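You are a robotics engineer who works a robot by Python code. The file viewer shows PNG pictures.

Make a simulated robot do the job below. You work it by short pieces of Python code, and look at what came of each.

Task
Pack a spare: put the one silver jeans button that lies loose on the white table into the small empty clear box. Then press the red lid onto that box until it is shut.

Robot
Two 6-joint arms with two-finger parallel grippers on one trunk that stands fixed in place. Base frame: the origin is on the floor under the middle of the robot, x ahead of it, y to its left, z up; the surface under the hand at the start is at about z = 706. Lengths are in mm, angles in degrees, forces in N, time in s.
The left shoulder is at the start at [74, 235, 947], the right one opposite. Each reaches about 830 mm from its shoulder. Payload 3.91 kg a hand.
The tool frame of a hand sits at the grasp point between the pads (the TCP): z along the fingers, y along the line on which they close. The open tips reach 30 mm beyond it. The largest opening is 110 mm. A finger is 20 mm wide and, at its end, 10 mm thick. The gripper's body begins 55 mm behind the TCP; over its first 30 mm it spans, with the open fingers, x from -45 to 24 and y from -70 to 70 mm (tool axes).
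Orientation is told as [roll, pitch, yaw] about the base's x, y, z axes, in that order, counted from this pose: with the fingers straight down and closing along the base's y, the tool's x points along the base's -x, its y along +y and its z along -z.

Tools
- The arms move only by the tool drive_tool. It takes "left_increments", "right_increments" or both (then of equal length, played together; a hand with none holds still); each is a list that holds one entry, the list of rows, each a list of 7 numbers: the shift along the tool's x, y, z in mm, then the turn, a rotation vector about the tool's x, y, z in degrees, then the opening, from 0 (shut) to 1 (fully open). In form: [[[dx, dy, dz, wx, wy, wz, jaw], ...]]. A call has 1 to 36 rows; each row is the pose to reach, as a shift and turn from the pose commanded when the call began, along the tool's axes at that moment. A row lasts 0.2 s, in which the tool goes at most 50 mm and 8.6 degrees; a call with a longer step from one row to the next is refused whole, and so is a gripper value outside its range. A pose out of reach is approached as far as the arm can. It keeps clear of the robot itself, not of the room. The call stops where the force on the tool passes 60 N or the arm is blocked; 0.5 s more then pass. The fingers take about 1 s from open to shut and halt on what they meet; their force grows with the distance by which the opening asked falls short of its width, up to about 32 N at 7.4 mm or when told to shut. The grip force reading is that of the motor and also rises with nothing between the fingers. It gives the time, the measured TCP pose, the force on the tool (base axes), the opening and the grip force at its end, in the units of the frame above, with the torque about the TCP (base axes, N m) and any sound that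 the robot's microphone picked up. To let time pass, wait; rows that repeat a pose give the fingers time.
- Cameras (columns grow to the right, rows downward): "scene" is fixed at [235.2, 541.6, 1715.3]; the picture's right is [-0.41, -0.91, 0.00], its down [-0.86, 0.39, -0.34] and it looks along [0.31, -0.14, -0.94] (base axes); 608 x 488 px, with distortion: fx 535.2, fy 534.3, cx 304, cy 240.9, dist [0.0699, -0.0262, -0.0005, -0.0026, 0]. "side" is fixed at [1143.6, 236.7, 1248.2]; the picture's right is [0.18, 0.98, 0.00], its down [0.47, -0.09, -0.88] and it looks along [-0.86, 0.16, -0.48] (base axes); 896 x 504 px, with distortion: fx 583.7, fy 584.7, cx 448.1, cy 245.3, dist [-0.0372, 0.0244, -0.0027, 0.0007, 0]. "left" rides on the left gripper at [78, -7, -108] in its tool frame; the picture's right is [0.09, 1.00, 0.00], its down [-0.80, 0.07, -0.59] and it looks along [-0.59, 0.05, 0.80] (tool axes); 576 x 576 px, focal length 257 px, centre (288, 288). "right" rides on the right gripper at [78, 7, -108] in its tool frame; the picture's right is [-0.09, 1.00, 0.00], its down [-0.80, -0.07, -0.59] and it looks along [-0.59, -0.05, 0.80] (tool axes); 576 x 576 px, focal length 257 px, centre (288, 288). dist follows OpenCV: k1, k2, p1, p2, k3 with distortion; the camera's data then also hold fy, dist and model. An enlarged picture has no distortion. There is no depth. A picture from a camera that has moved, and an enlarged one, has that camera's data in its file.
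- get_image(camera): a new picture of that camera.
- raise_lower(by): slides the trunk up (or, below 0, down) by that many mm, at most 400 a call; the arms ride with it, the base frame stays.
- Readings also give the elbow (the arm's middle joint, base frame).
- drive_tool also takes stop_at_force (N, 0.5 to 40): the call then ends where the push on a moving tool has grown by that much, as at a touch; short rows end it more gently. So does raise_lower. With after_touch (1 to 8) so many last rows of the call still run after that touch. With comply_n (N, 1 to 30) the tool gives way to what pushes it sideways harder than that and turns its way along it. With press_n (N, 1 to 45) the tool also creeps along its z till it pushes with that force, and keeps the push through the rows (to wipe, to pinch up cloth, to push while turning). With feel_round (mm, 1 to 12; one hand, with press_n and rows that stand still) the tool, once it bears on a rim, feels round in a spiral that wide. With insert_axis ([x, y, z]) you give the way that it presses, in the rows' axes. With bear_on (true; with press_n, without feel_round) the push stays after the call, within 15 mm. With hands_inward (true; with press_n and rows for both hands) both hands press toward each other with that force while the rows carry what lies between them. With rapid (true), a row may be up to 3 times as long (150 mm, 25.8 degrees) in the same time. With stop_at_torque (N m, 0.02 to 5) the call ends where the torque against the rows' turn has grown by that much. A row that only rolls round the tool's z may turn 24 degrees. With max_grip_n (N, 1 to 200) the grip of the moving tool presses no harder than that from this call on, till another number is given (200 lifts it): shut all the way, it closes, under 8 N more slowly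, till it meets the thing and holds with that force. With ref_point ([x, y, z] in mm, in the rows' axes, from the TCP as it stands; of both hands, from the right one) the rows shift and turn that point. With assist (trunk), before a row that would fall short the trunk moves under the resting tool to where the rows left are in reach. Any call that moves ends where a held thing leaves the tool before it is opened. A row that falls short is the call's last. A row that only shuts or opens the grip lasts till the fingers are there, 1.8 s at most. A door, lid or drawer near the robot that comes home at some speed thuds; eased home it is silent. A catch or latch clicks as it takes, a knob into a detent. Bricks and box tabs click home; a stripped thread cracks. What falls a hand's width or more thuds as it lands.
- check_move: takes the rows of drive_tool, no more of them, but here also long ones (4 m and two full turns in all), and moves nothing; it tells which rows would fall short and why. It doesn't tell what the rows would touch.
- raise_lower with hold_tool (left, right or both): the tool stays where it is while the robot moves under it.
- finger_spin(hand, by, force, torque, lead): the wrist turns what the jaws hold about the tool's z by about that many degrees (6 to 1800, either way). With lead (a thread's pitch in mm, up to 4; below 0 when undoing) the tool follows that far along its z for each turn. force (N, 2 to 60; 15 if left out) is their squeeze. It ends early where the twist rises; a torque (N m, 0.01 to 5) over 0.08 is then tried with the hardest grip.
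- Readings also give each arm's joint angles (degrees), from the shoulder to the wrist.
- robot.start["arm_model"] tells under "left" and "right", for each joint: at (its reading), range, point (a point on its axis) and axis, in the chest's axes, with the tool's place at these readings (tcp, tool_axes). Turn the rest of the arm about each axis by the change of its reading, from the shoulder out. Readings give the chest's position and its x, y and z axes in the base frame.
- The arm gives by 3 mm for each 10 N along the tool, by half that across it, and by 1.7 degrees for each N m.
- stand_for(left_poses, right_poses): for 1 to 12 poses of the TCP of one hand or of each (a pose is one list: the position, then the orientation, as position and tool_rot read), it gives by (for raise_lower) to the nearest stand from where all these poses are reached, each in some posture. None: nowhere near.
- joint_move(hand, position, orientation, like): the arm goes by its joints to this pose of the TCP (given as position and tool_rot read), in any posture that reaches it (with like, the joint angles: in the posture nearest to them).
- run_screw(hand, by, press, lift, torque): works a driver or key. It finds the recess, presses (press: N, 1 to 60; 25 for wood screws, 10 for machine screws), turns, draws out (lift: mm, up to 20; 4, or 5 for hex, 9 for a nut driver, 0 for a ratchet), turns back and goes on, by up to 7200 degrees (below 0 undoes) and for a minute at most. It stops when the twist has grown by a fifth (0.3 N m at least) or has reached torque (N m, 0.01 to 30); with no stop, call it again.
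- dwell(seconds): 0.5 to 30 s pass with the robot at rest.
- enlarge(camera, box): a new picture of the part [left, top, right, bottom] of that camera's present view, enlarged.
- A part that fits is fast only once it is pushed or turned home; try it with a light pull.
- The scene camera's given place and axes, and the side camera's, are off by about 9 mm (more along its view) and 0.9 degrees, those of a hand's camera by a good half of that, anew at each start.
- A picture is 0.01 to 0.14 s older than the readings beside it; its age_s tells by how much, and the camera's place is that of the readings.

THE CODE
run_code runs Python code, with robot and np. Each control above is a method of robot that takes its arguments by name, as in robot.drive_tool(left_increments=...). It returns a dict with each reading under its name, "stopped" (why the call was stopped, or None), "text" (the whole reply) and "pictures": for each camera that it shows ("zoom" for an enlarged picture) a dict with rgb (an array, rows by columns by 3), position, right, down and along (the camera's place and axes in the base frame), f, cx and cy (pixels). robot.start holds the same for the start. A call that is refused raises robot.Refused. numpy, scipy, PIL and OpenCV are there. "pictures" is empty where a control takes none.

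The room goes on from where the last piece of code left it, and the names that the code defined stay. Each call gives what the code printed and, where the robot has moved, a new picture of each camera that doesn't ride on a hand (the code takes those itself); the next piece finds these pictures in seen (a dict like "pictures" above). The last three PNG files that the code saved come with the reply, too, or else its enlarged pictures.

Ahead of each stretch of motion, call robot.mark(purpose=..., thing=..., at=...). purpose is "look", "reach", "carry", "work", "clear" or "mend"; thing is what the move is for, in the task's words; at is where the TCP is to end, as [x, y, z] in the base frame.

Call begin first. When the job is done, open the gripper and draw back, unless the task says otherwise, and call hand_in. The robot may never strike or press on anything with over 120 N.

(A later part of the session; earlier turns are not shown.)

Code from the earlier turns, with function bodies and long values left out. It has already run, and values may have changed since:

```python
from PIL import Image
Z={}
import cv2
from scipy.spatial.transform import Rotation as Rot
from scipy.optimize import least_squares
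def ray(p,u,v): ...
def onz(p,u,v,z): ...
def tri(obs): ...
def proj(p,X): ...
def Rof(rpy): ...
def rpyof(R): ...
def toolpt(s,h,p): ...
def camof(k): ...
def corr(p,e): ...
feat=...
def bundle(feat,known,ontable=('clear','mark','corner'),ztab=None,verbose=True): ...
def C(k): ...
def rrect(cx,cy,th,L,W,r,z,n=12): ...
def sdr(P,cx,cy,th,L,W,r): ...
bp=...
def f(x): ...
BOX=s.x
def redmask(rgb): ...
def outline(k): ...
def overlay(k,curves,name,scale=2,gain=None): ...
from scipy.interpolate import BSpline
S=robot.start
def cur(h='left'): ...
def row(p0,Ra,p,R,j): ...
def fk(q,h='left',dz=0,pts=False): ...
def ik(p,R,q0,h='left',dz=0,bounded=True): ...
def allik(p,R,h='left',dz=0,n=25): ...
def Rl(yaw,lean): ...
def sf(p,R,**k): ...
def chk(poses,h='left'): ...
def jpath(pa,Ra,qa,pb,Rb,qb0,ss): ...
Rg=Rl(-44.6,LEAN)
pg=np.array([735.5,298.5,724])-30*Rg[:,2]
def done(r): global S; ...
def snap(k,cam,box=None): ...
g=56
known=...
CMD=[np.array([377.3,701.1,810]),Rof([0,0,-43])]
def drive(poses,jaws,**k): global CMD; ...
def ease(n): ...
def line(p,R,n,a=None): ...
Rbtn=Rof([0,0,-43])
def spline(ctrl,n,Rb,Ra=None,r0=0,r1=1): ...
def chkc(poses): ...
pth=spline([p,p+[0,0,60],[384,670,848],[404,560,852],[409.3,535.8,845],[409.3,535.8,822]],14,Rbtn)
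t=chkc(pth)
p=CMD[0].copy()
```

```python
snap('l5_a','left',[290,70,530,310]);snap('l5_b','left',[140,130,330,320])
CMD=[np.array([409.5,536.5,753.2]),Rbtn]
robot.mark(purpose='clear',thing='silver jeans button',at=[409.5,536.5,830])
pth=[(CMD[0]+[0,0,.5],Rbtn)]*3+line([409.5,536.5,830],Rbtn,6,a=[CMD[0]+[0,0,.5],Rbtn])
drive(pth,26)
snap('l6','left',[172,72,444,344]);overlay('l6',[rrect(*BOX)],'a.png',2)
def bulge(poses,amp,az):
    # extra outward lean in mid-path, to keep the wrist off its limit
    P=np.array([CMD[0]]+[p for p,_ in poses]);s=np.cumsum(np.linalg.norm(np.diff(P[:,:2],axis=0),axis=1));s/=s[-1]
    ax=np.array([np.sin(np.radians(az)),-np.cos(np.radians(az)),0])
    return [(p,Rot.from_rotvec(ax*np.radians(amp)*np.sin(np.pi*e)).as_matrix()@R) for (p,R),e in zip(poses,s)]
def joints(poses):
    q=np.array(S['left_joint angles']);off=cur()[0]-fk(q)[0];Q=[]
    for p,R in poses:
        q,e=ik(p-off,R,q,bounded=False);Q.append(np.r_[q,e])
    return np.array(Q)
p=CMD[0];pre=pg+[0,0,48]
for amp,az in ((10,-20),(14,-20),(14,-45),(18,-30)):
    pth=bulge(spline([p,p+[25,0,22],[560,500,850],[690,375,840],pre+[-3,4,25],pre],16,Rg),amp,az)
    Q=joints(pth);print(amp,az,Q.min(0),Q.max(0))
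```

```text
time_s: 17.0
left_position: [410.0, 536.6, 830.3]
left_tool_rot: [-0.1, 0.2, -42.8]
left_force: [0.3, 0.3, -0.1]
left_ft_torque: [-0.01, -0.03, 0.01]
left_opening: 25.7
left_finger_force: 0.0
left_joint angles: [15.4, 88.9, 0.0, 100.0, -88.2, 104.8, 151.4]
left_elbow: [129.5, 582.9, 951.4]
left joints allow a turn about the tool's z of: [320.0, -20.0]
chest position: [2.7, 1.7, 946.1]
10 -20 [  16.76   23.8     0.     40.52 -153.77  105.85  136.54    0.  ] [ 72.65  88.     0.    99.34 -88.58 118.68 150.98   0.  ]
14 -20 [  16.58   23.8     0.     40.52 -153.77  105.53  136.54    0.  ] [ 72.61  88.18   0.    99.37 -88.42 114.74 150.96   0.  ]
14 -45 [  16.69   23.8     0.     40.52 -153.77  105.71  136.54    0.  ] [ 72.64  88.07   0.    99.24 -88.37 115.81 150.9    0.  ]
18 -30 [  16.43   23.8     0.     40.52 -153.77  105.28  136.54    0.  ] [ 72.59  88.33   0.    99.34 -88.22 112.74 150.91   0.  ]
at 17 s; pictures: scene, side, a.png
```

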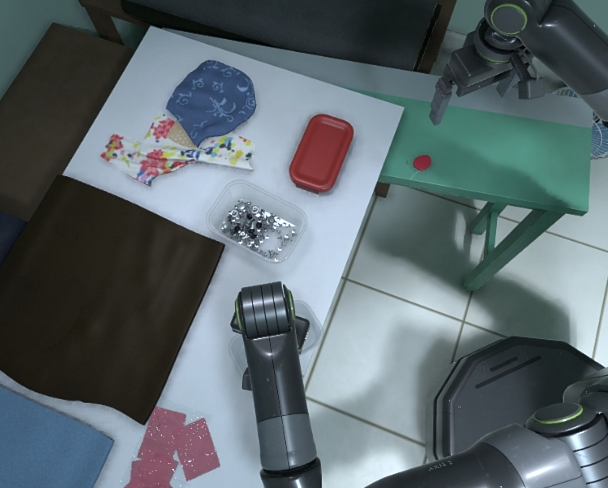

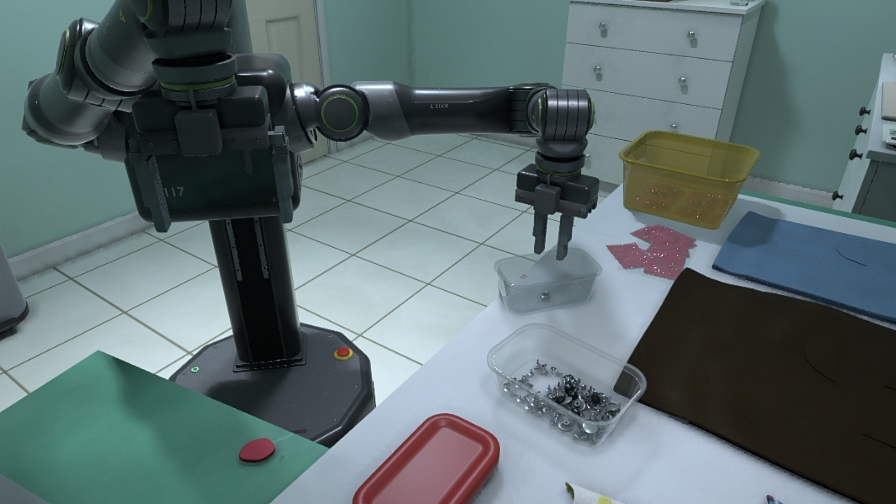

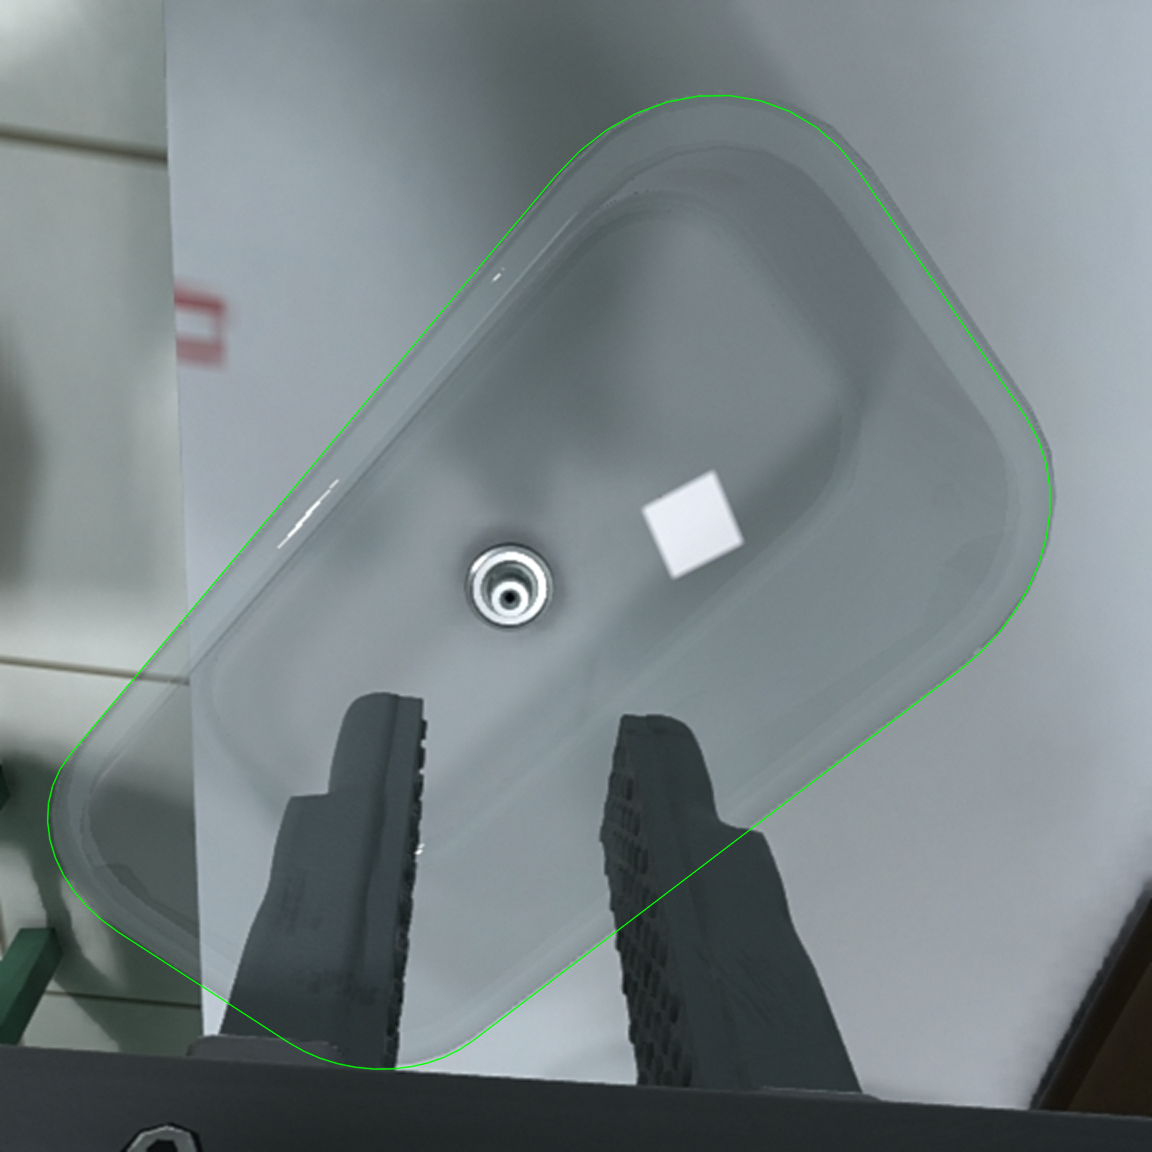

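```python
snap('l6_a','left',[300,80,440,220]);snap('l6_b','left',[172,200,312,340])
p=CMD[0]
pth=bulge(spline([p,p+[25,0,16],[570,515,845],[695,385,838],pre+[-3,4,22],pre],16,Rg),15,-15)
Q=joints(pth);print(Q.min(0),Q.max(0))
jaws=np.interp(np.arange(16),[0,3,11,15],[26,26,110,110])
for (q_,R),j in zip(pth,jaws):print(q_,rpyof(R),round(min((q_+R@[x,y,30])[2] for x in(-10,10) for y in(-j/2-10,j/2+10)),1))
t=chkc(pth+[(pg,Rg)]);print(t)
if t.startswith('every') and Q[:,5].max()<113:
    robot.mark(purpose='reach',thing='red lid',at=[float(v) for v in pg])
    drive(pth,jaws,max_grip_n=200)
    snap('l7','left');overlay('l7',[rrect(735.5,298.5,-44.6,168,97,29,742)],'a.png',2)
    snap('d7','side',[320,350,560,504]);overlay('d7',[],'c.png',1)
```

```text
[  16.59   23.8     0.     40.52 -153.77  105.49  136.54    0.  ] [ 72.55  88.06   0.    99.37 -88.58 112.73 150.95   0.  ]
[413.75 536.41 832.37] [  0.22  -0.53 -43.02] 802.2
[426.64 535.44 837.07] [  0.9   -2.12 -43.09] 806.4
[447.43 532.59 841.18] [  1.98  -4.64 -43.24] 809.7
[474.53 527.19 843.72] [  3.35  -7.78 -43.52] 811.4
[506.21 518.64 844.69] [  4.83 -11.16 -43.94] 811.1
[540.66 506.15 844.46] [  6.18 -14.28 -44.45] 809.6
[575.64 488.57 843.55] [  7.15 -16.69 -44.95] 807.5
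[608.95 465.66 842.23] [  7.5  -18.06 -45.31] 805.4
[639.11 438.78 840.39] [  7.13 -18.26 -45.46] 803.2
[665.3  409.74 837.94] [  6.13 -17.41 -45.39] 800.9
[687.12 380.47 834.78] [  4.7  -15.81 -45.19] 798.6
[704.53 352.94 830.61] [  3.13 -13.87 -44.96] 795.7
[717.72 329.3  824.58] [  1.69 -12.03 -44.76] 791.3
[726.63 311.94 815.97] [  0.61 -10.65 -44.64] 784.0
[730.92 303.58 806.11] [  0.09 -10.05 -44.6 ] 774.7
[731.79 302.16 801.54] [  0.  -10.  -44.6] 770.3
every row is in reach
time_s: 20.5
left_position: [731.8, 301.9, 802.4]
left_tool_rot: [-0.2, -9.9, -44.4]
left_force: [-0.4, 0.4, -0.3]
left_ft_torque: [0.02, -0.01, -0.02]
left_opening: 110.2
left_finger_force: 0.1
left_joint angles: [72.6, 23.9, 0.0, 40.4, -153.9, 107.1, 136.5]
left_elbow: [429.6, 307.4, 893.6]
left joints allow a turn about the tool's z of: [300.0, -30.0]
chest position: [5.5, 1.6, 947.0]
at 21 s; pictures: scene, side, a.png, c.png
```

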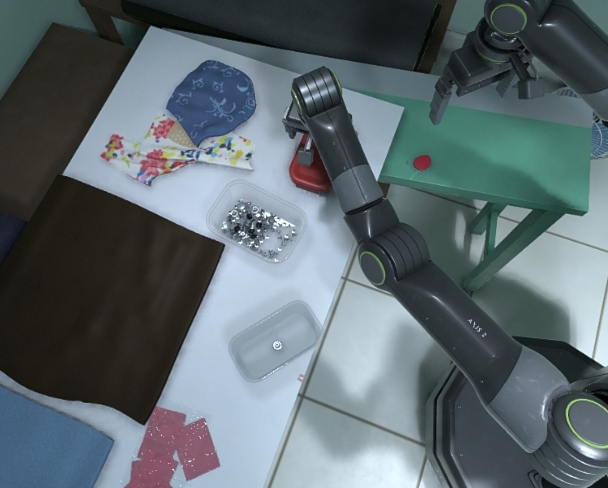

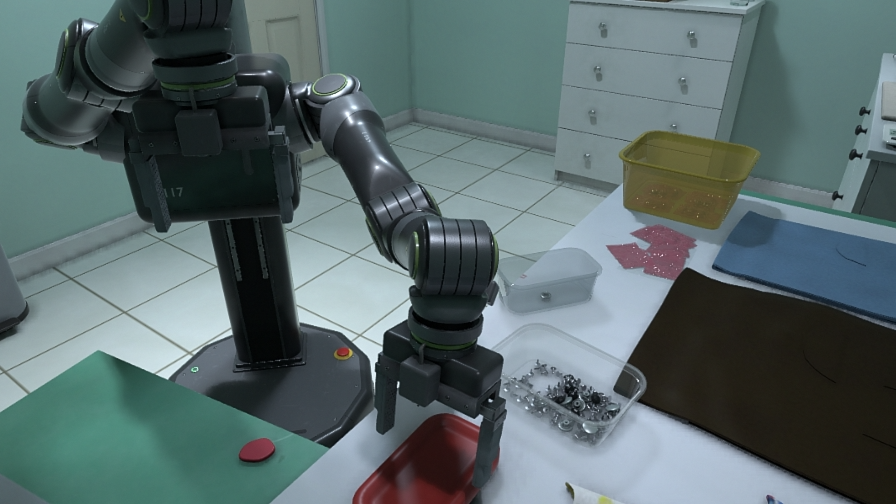

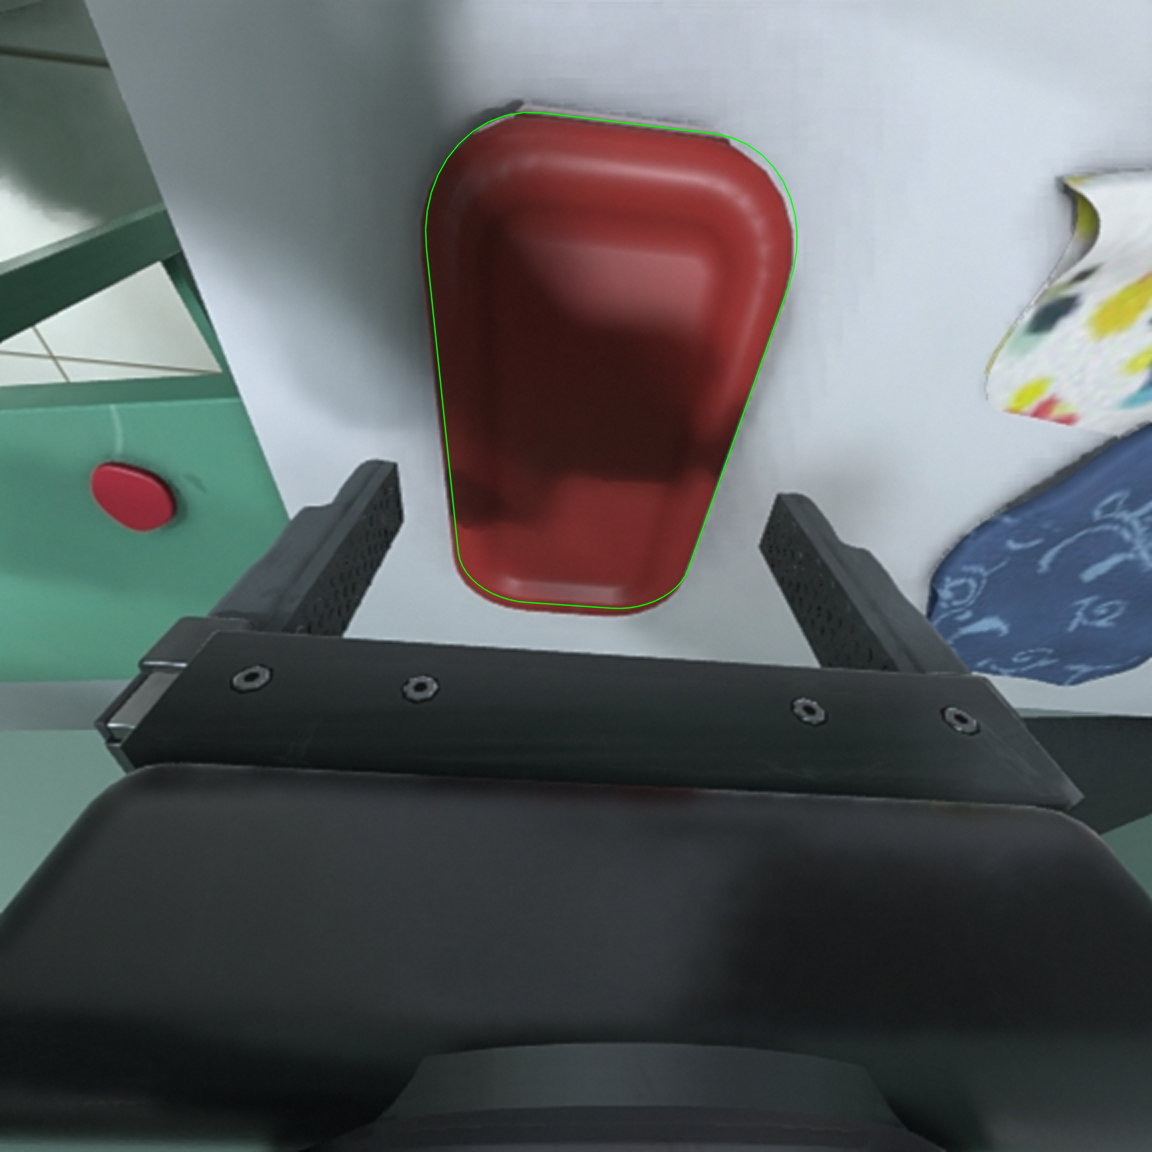

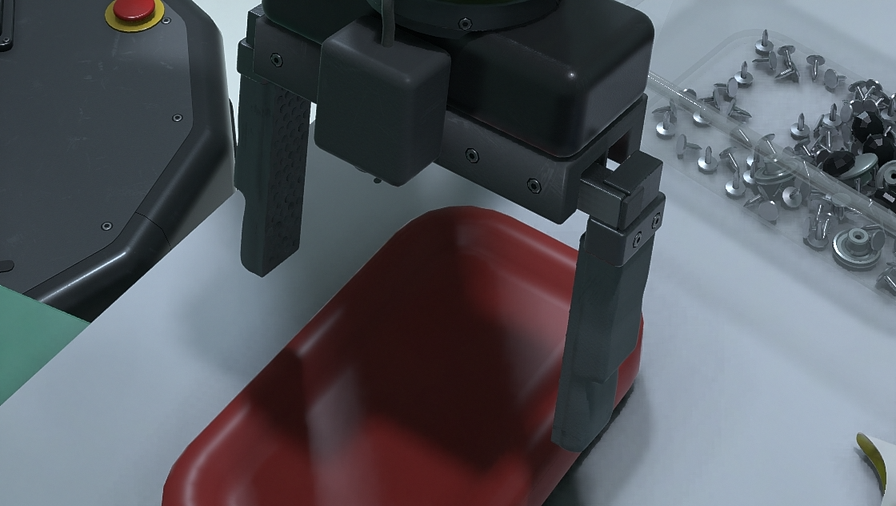

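```python
snap('l7_all','left',[165,40,440,315]);snap('l7_tab','left',[240,20,384,110]);snap('s7_box','scene',[222,290,330,390])
feat['btop']+= [('l2',309,332)];feat['clear']+=[('l2',58,177)]
known+=[('d7',262,277,toolpt(S,'left',[-10,-g,30])),('d7',299,250,toolpt(S,'left',[10,-g,30])),('d7',551,440,toolpt(S,'left',[-10,g,30]))]
E,zt,PT=bundle(feat,known,ztab=719.8)
from scipy.spatial import ConvexHull
def hulld(c,P3,pts):
    uv=proj(c,P3);h=ConvexHull(uv);d=(pts@h.equations[:,:2].T+h.equations[:,2]).max(1)
    return d*np.linalg.norm(P3.mean(0)-c['position'])/c['f']
def lidpts(x):
    cx,cy,th,L,W,r,z0,z1,z2,ins=x
    t=np.radians(th);u=np.array([np.cos(t),np.sin(t),0]);v=np.array([-np.sin(t),np.cos(t),0])
    return np.vstack([rrect(cx,cy,th,L,W,r,z0),rrect(cx,cy,th,L,W,r,z1),rrect(cx,cy,th,L-2*ins,W-2*ins,r-ins,z2)])
def hullpts(k):
    o=outline(k);H,W_=Z[k]['rgb'].shape[:2]
    h=ConvexHull(o);d=(o@h.equations[:,:2].T+h.equations[:,2]).max(1)
    o=o[(d>-2)&(o[:,0]>3)&(o[:,1]>3)&(o[:,0]<W_-3)&(o[:,1]<H-3)]
    return o[::max(1,len(o)//150)]
OL={k:hullpts(k) for k in ('s_lid','d_lid','r_lid','l7_all','s_tab')}
CC={k:C(k) for k in OL}
def f(x): return np.concatenate([hulld(CC[k],lidpts(x),OL[k]) for k in OL]+[[(x[9]-4)*.5]])
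s=least_squares(f,[735.5,298.5,-44.6,168,97,29,727,742,746,4],loss='cauchy',f_scale=.4);LM=s.x;print(LM,np.percentile(np.abs(s.fun),[50,80,95]))
for k,n in (('l7_all','a'),('s_tab','b'),('l7_tab','c')): overlay(k,np.split(lidpts(LM),3),n+'.png',2)
```

```text
d_rg [-0.41 -0.2 ]
d_rg [0.37 0.01]
d_rg [ 0.57 -0.19]
d_lg [-0.08 -0.01]
d_lg [ 0.11 -0.02]
d_lg [-0.54 -0.59]
s_rg [-0.4 -0. ]
s_rg [0.29 0.05]
s_rg [-0.34 -0.38]
l1_f1 [-0.33 -0.43]
l1_f1 [-0.29 -0.05]
l1_f2 [ 0.05 -0.39]
l1_f2 [-0.15 -0.  ]
d1_lg [-0.03 -0.13]
d1_lg [0.35 0.17]
right0 [-0.92 -0.8 ]
right0 [ 0.17 -0.06]
right0 [ 0.24 -0.03]
right0 [-0.1  0.3]
d7 [-0.4   0.48]
d7 [ 0.   -0.58]
d7 [0.09 0.71]
btop [377.71 701.58 726.97] [ 0.31  0.11  0.13 -0.03  0.2  -0.09 -0.58  0.3   0.7  -0.05]
p1 [263.82 703.38 720.42] [-0.12  0.12  0.07  0.21  0.38  0.16 -0.73  0.25]
p2 [264.81 762.84 722.76] [-0.   -0.07 -0.18 -0.04  0.19  0.04]
p3 [335.4  827.09 722.3 ] [-0.1  -0.03 -0.24 -0.03  0.1  -0.15  0.19  0.16]
p4 [298.32 765.04 721.38] [-0.04  0.12  0.13  0.02  0.23  0.11 -0.41  0.15]
clear [345.07 688.58 720.04] [ 0.24 -0.23  0.11  0.03 -0.06 -0.07 -0.37  0.19  0.55 -0.57]
mark [339.85 520.19 719.82] [-0.38 -0.04 -0.02  0.06 -0.28 -0.11]
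corner [771.79  83.11 719.86] [ 0.03 -0.38  0.13 -0.35]
spot [654.92 134.69 706.93] [-0.04  0.3  -0.04  0.28 -0.08 -0.07]
scr [617.79 146.5  705.71] [ 0.1   0.06 -0.04  0.1   0.11 -0.  ]
tabtop [658.58 339.44 742.68] [0.06 0.13 0.02 0.13]
{'scene': array([-8.96, -1.07, -0.66,  0.45, -0.62, -0.26]), 'side': array([ 3.95,  0.2 , -5.6 , -0.44, -0.09, -0.21]), 'left': array([-2.97,  1.  ,  3.19, -0.08,  0.06,  0.02]), 'right': array([-3.09, -0.39,  0.91, -0.16, -0.06,  0.28])} table 719.8800812480292 [0.42 0.54 0.47 0.66]
[735.87 297.06 -45.01 167.58  96.07  28.66 729.54 745.72 748.98   4.02] [0.27 0.59 1.26]
at 21 s; pictures: a.png, b.png, c.png
```

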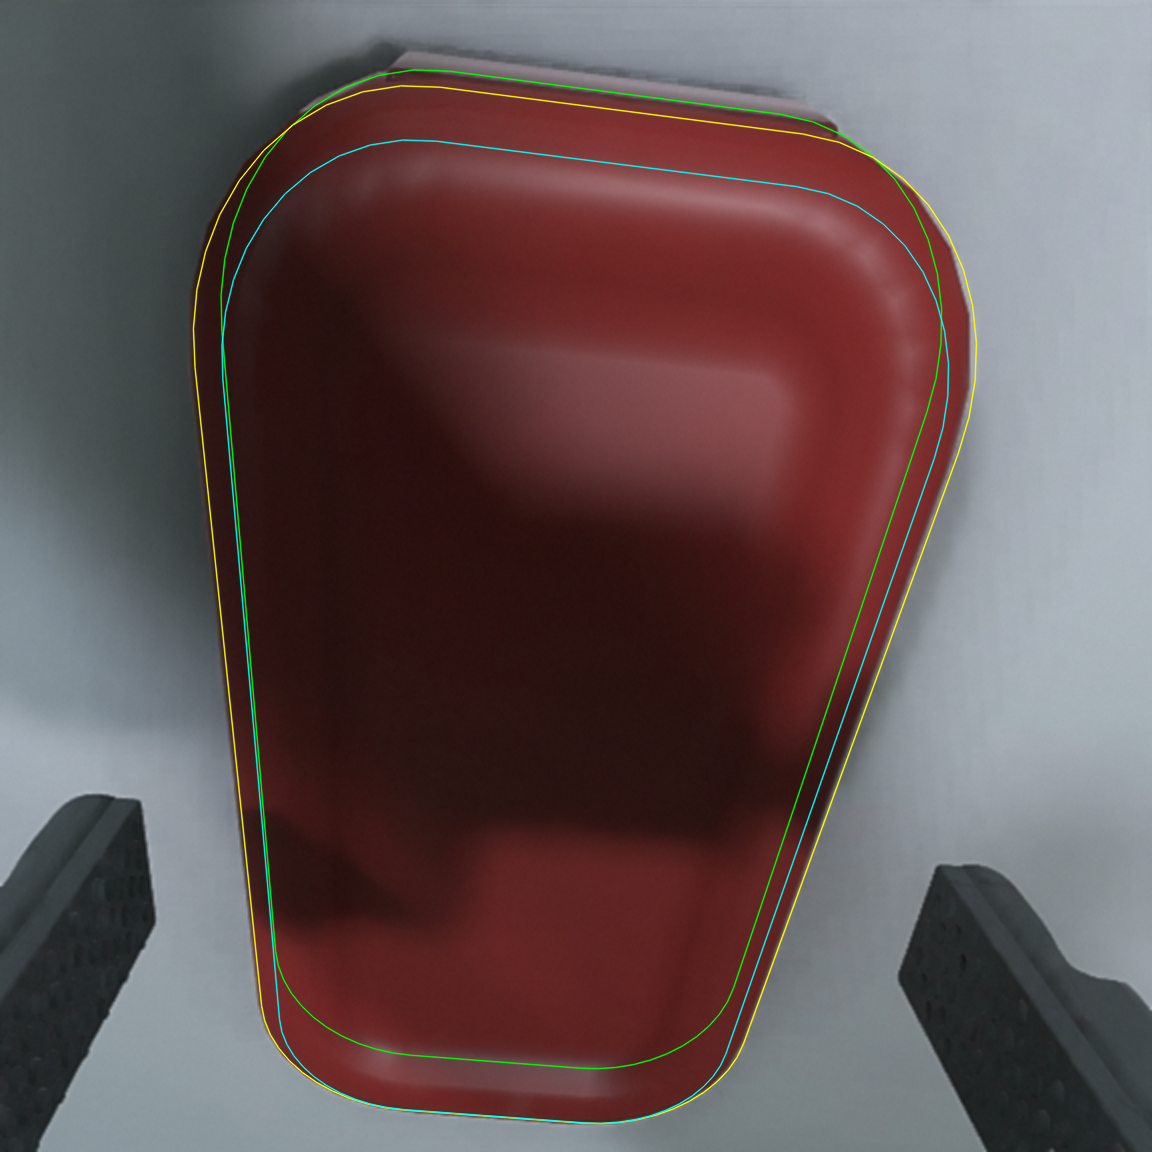

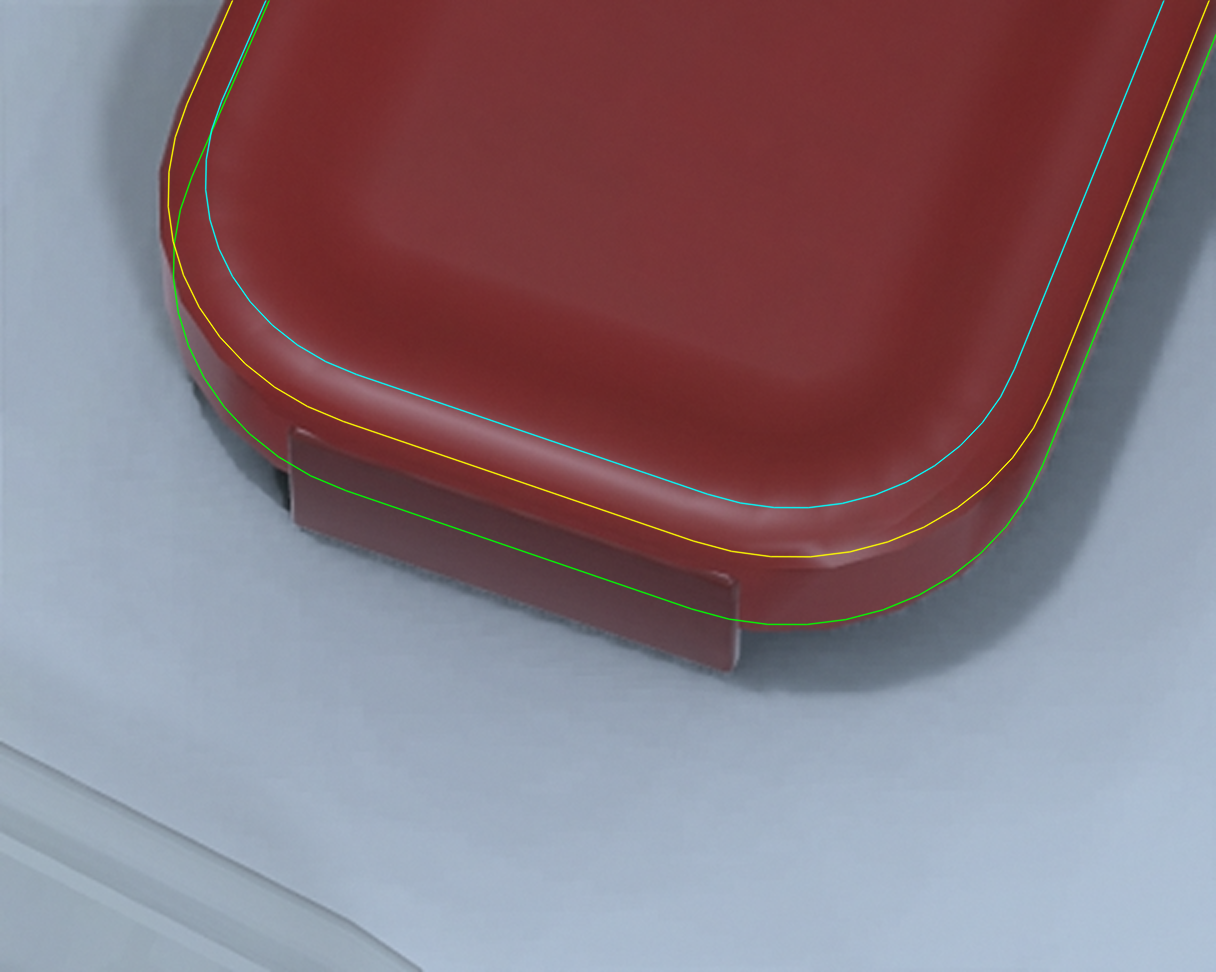

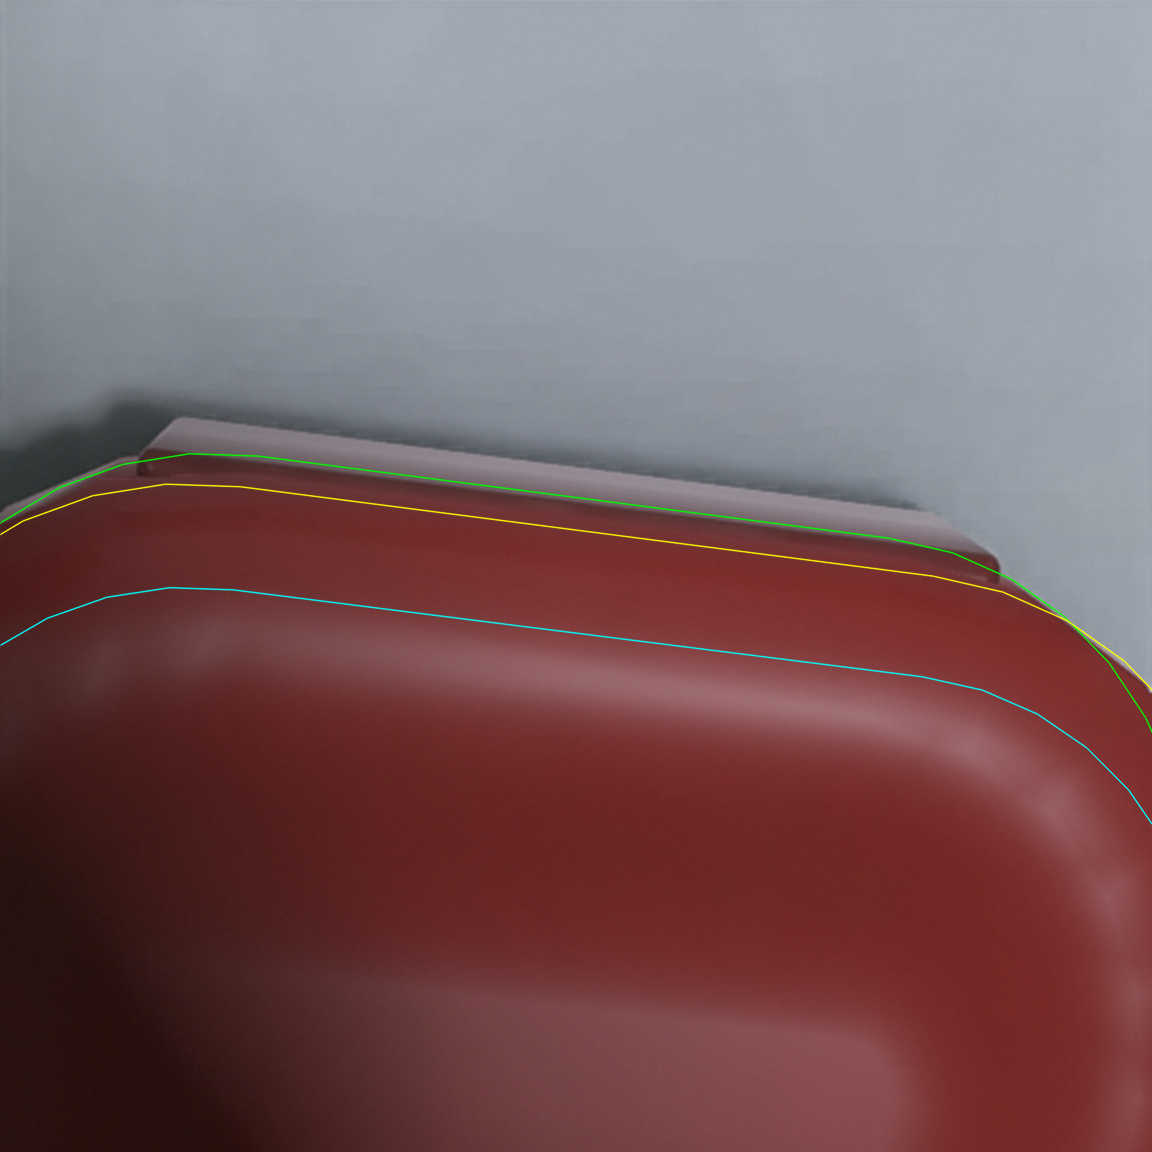

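```python
Rg=Rl(-45.1,10);G=np.array([735.6,296.9,736.5]);pg=G-17.3*Rg[:,2]-[0,0,.4];print(pg)
drive(line(pg,Rg,6),110)
if S['stopped'] is None and abs(S['left_force'][2])<3:
    snap('l8','left',[130,0,480,350])
    drive([(pg,Rg)],0,max_grip_n=30)
    snap('l9','left',[130,0,480,350]);overlay('l9',np.split(lidpts(LM),3),'a.png',2)
    snap('d9','side',[320,370,560,504]);overlay('d9',np.split(lidpts(LM),3),'c.png',1)
```

```text
[733.48 299.03 753.14]
time_s: 22.0
left_position: [734.5, 298.2, 752.7]
left_tool_rot: [-0.2, -9.8, -45.0]
left_force: [-0.2, -0.6, 0.8]
left_ft_torque: [0.0, 0.04, -0.01]
left_opening: 110.2
left_finger_force: 0.2
left_joint angles: [68.8, 22.4, 0.0, 39.6, -154.5, 102.4, 135.4]
left_elbow: [425.3, 305.7, 865.7]
left joints allow a turn about the tool's z of: [300.0, -30.0]
chest position: [5.4, 1.6, 947.0]
time_s: 23.3
left_position: [733.9, 299.6, 753.3]
left_tool_rot: [-0.4, -9.9, -44.9]
left_force: [-0.9, -0.1, -0.2]
left_mean force: [0.2, -0.09, 0.27]
left_ft_torque: [0.0, 0.02, 0.03]
left_opening: 97.1
left_finger_force: 31.5
left_joint angles: [69.0, 22.5, 0.0, 38.9, -154.3, 102.3, 135.2]
left_elbow: [428.2, 303.5, 870.8]
left joints allow a turn about the tool's z of: [300.0, -30.0]
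chest position: [5.5, 1.6, 946.9]
at 23 s; pictures: scene, side, a.png, c.png
```

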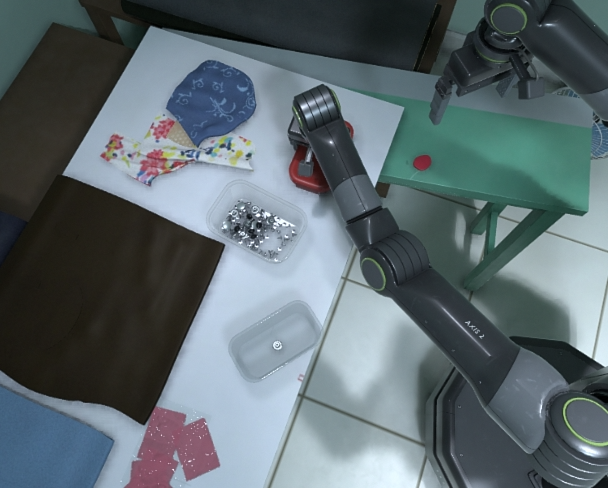

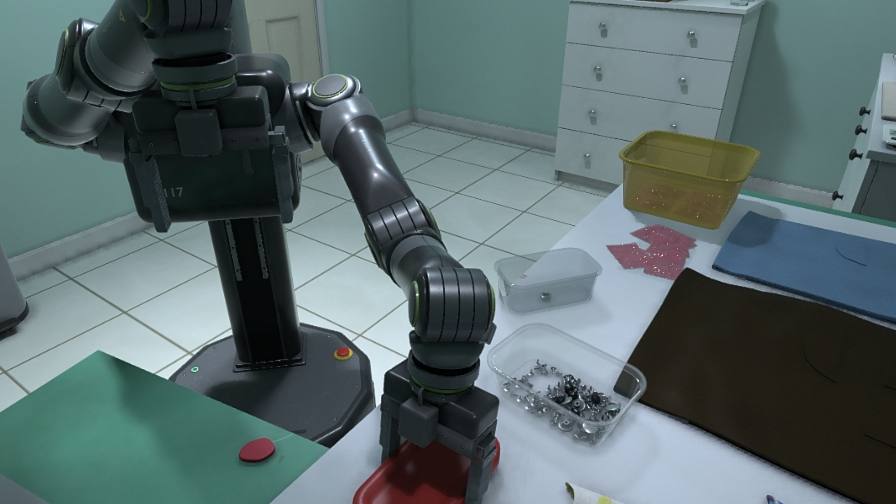

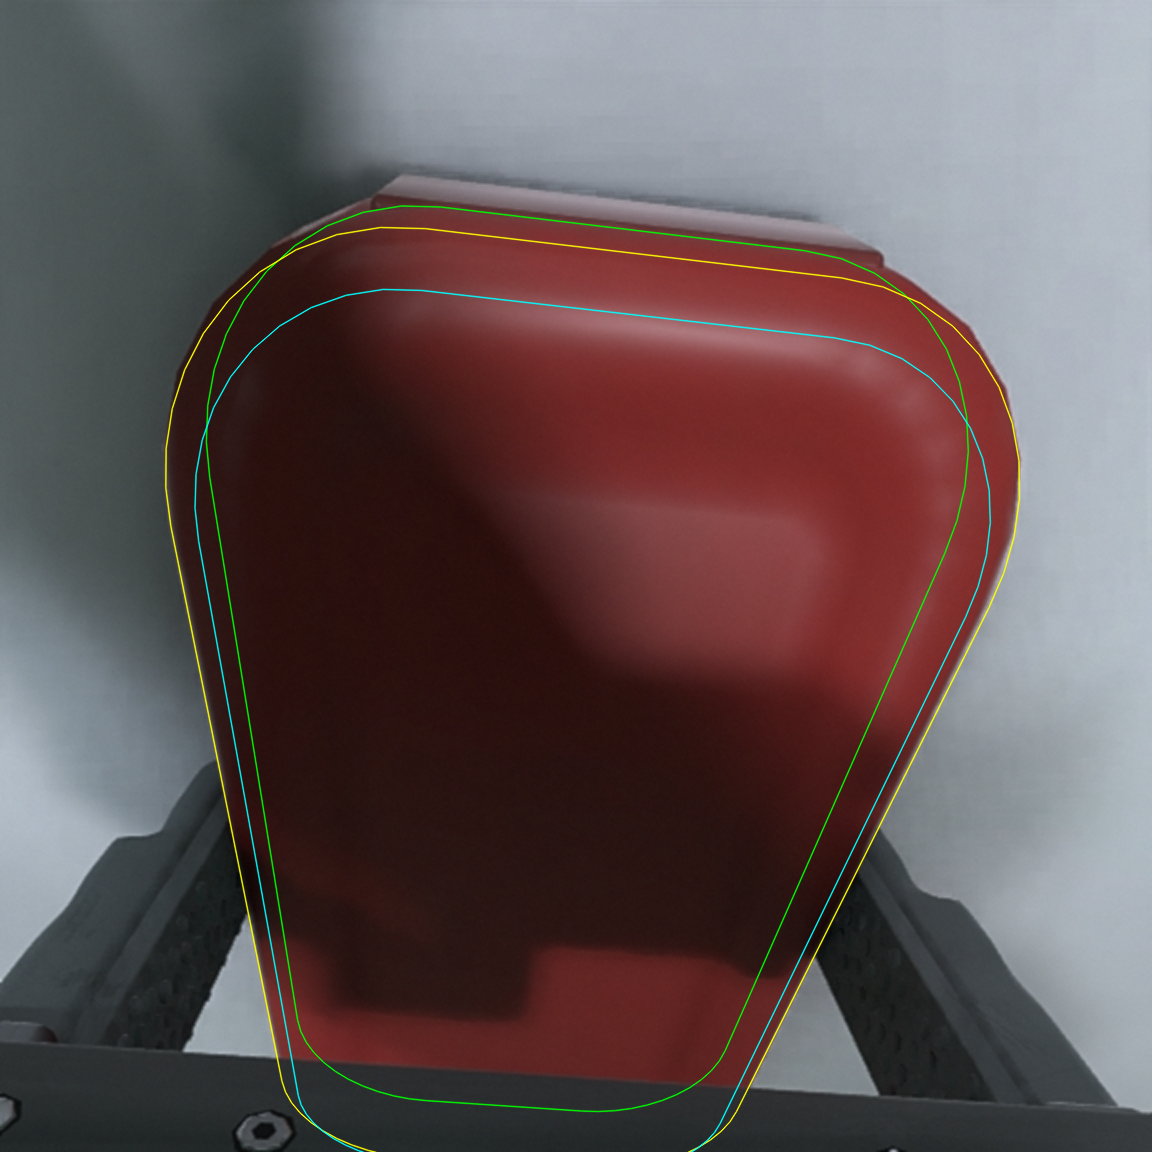

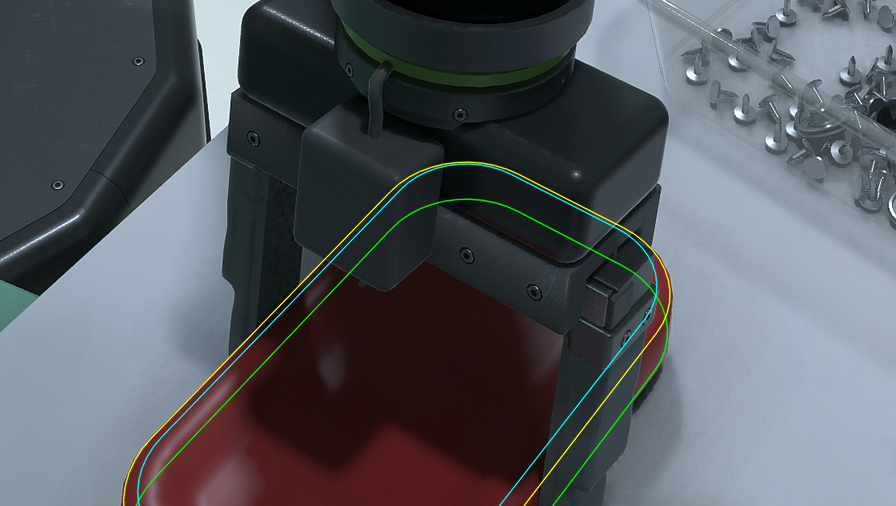

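```python
GP=cur()
from scipy.ndimage import map_coordinates,gaussian_filter
def dense(P,step=2.):
    P=np.vstack([P,P[:1]]);s=np.r_[0,np.cumsum(np.linalg.norm(np.diff(P,axis=0),axis=1))];t=np.arange(0,s[-1],step)
    return np.stack([np.interp(t,s,P[:,i]) for i in range(3)],1)
def rectify(k,cx,cy,th,z,hl=100,hw=62,res=5):
    t=np.radians(th);u=np.array([np.cos(t),np.sin(t),0]);v=np.array([-np.sin(t),np.cos(t),0])
    a,b=np.meshgrid((np.arange(2*hl*res)+.5)/res-hl,hw-(np.arange(2*hw*res)+.5)/res)
    uv=proj(C(k),np.array([cx,cy,z])+a.reshape(-1,1)*u+b.reshape(-1,1)*v).reshape(a.shape+(2,)).astype(np.float32)-.5
    return cv2.remap(Z[k]['rgb'],uv[...,0],uv[...,1],cv2.INTER_CUBIC)
bp['l4_box']=[(u/2,v/2) for u,v in [(95,737),(300,495),(560,193),(640,100),(700,37),(960,37),(1000,82),(1150,315),(1120,637),(820,860),(645,992),(525,1080),(58,822),(70,885),(115,938),(225,1008)]]
bq={k:v for k,v in bp.items() if k!='l_box'}
def f(x): return np.concatenate([sdr(np.array([onz(C(k),u,v,x[6]) for u,v in pts]),*x[:6]) for k,pts in bq.items()])
s=least_squares(f,BOX,loss='soft_l1',f_scale=.4);BOX=s.x;print(BOX,s.fun)
ims=[]
for k in ('s7_box','l4_all','l6','l5','d_box','d5'):
    im=rectify(k,*BOX[:3],BOX[6]).astype(float).mean(2);im=np.clip((im-gaussian_filter(im,12))*9+128,0,255).astype(np.uint8);im=np.dstack([im]*3).copy()
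    for p_ in dense(rrect(0,0,0,*BOX[3:6],0),5): cv2.circle(im,(int((p_[0]+100)*5),int((62-p_[1])*5)),1,(0,255,0),-1)
    ims.append(im)
for i,n in enumerate('abc'):Image.fromarray(np.vstack(ims[2*i:2*i+2])).save(n+'.png')
```

```text
[408.89 535.53  97.69 160.71  89.86  23.83 778.87] [-0.04  0.47  0.35  0.48  0.34  0.4   0.38  0.13 -0.6   0.19 -0.09 -0.8  -0.85  0.12  0.    0.17  0.39 -0.31 -0.14  0.49  0.31  0.08  0.08  0.
  0.4   0.16  0.43  0.43  0.11  0.03 -0.01 -0.48 -0.19 -0.29 -0.89 -0.8  -0.4  -0.51 -0.62 -0.2  -0.05 -0.34]
at 23 s; pictures: a.png, b.png, c.png
```

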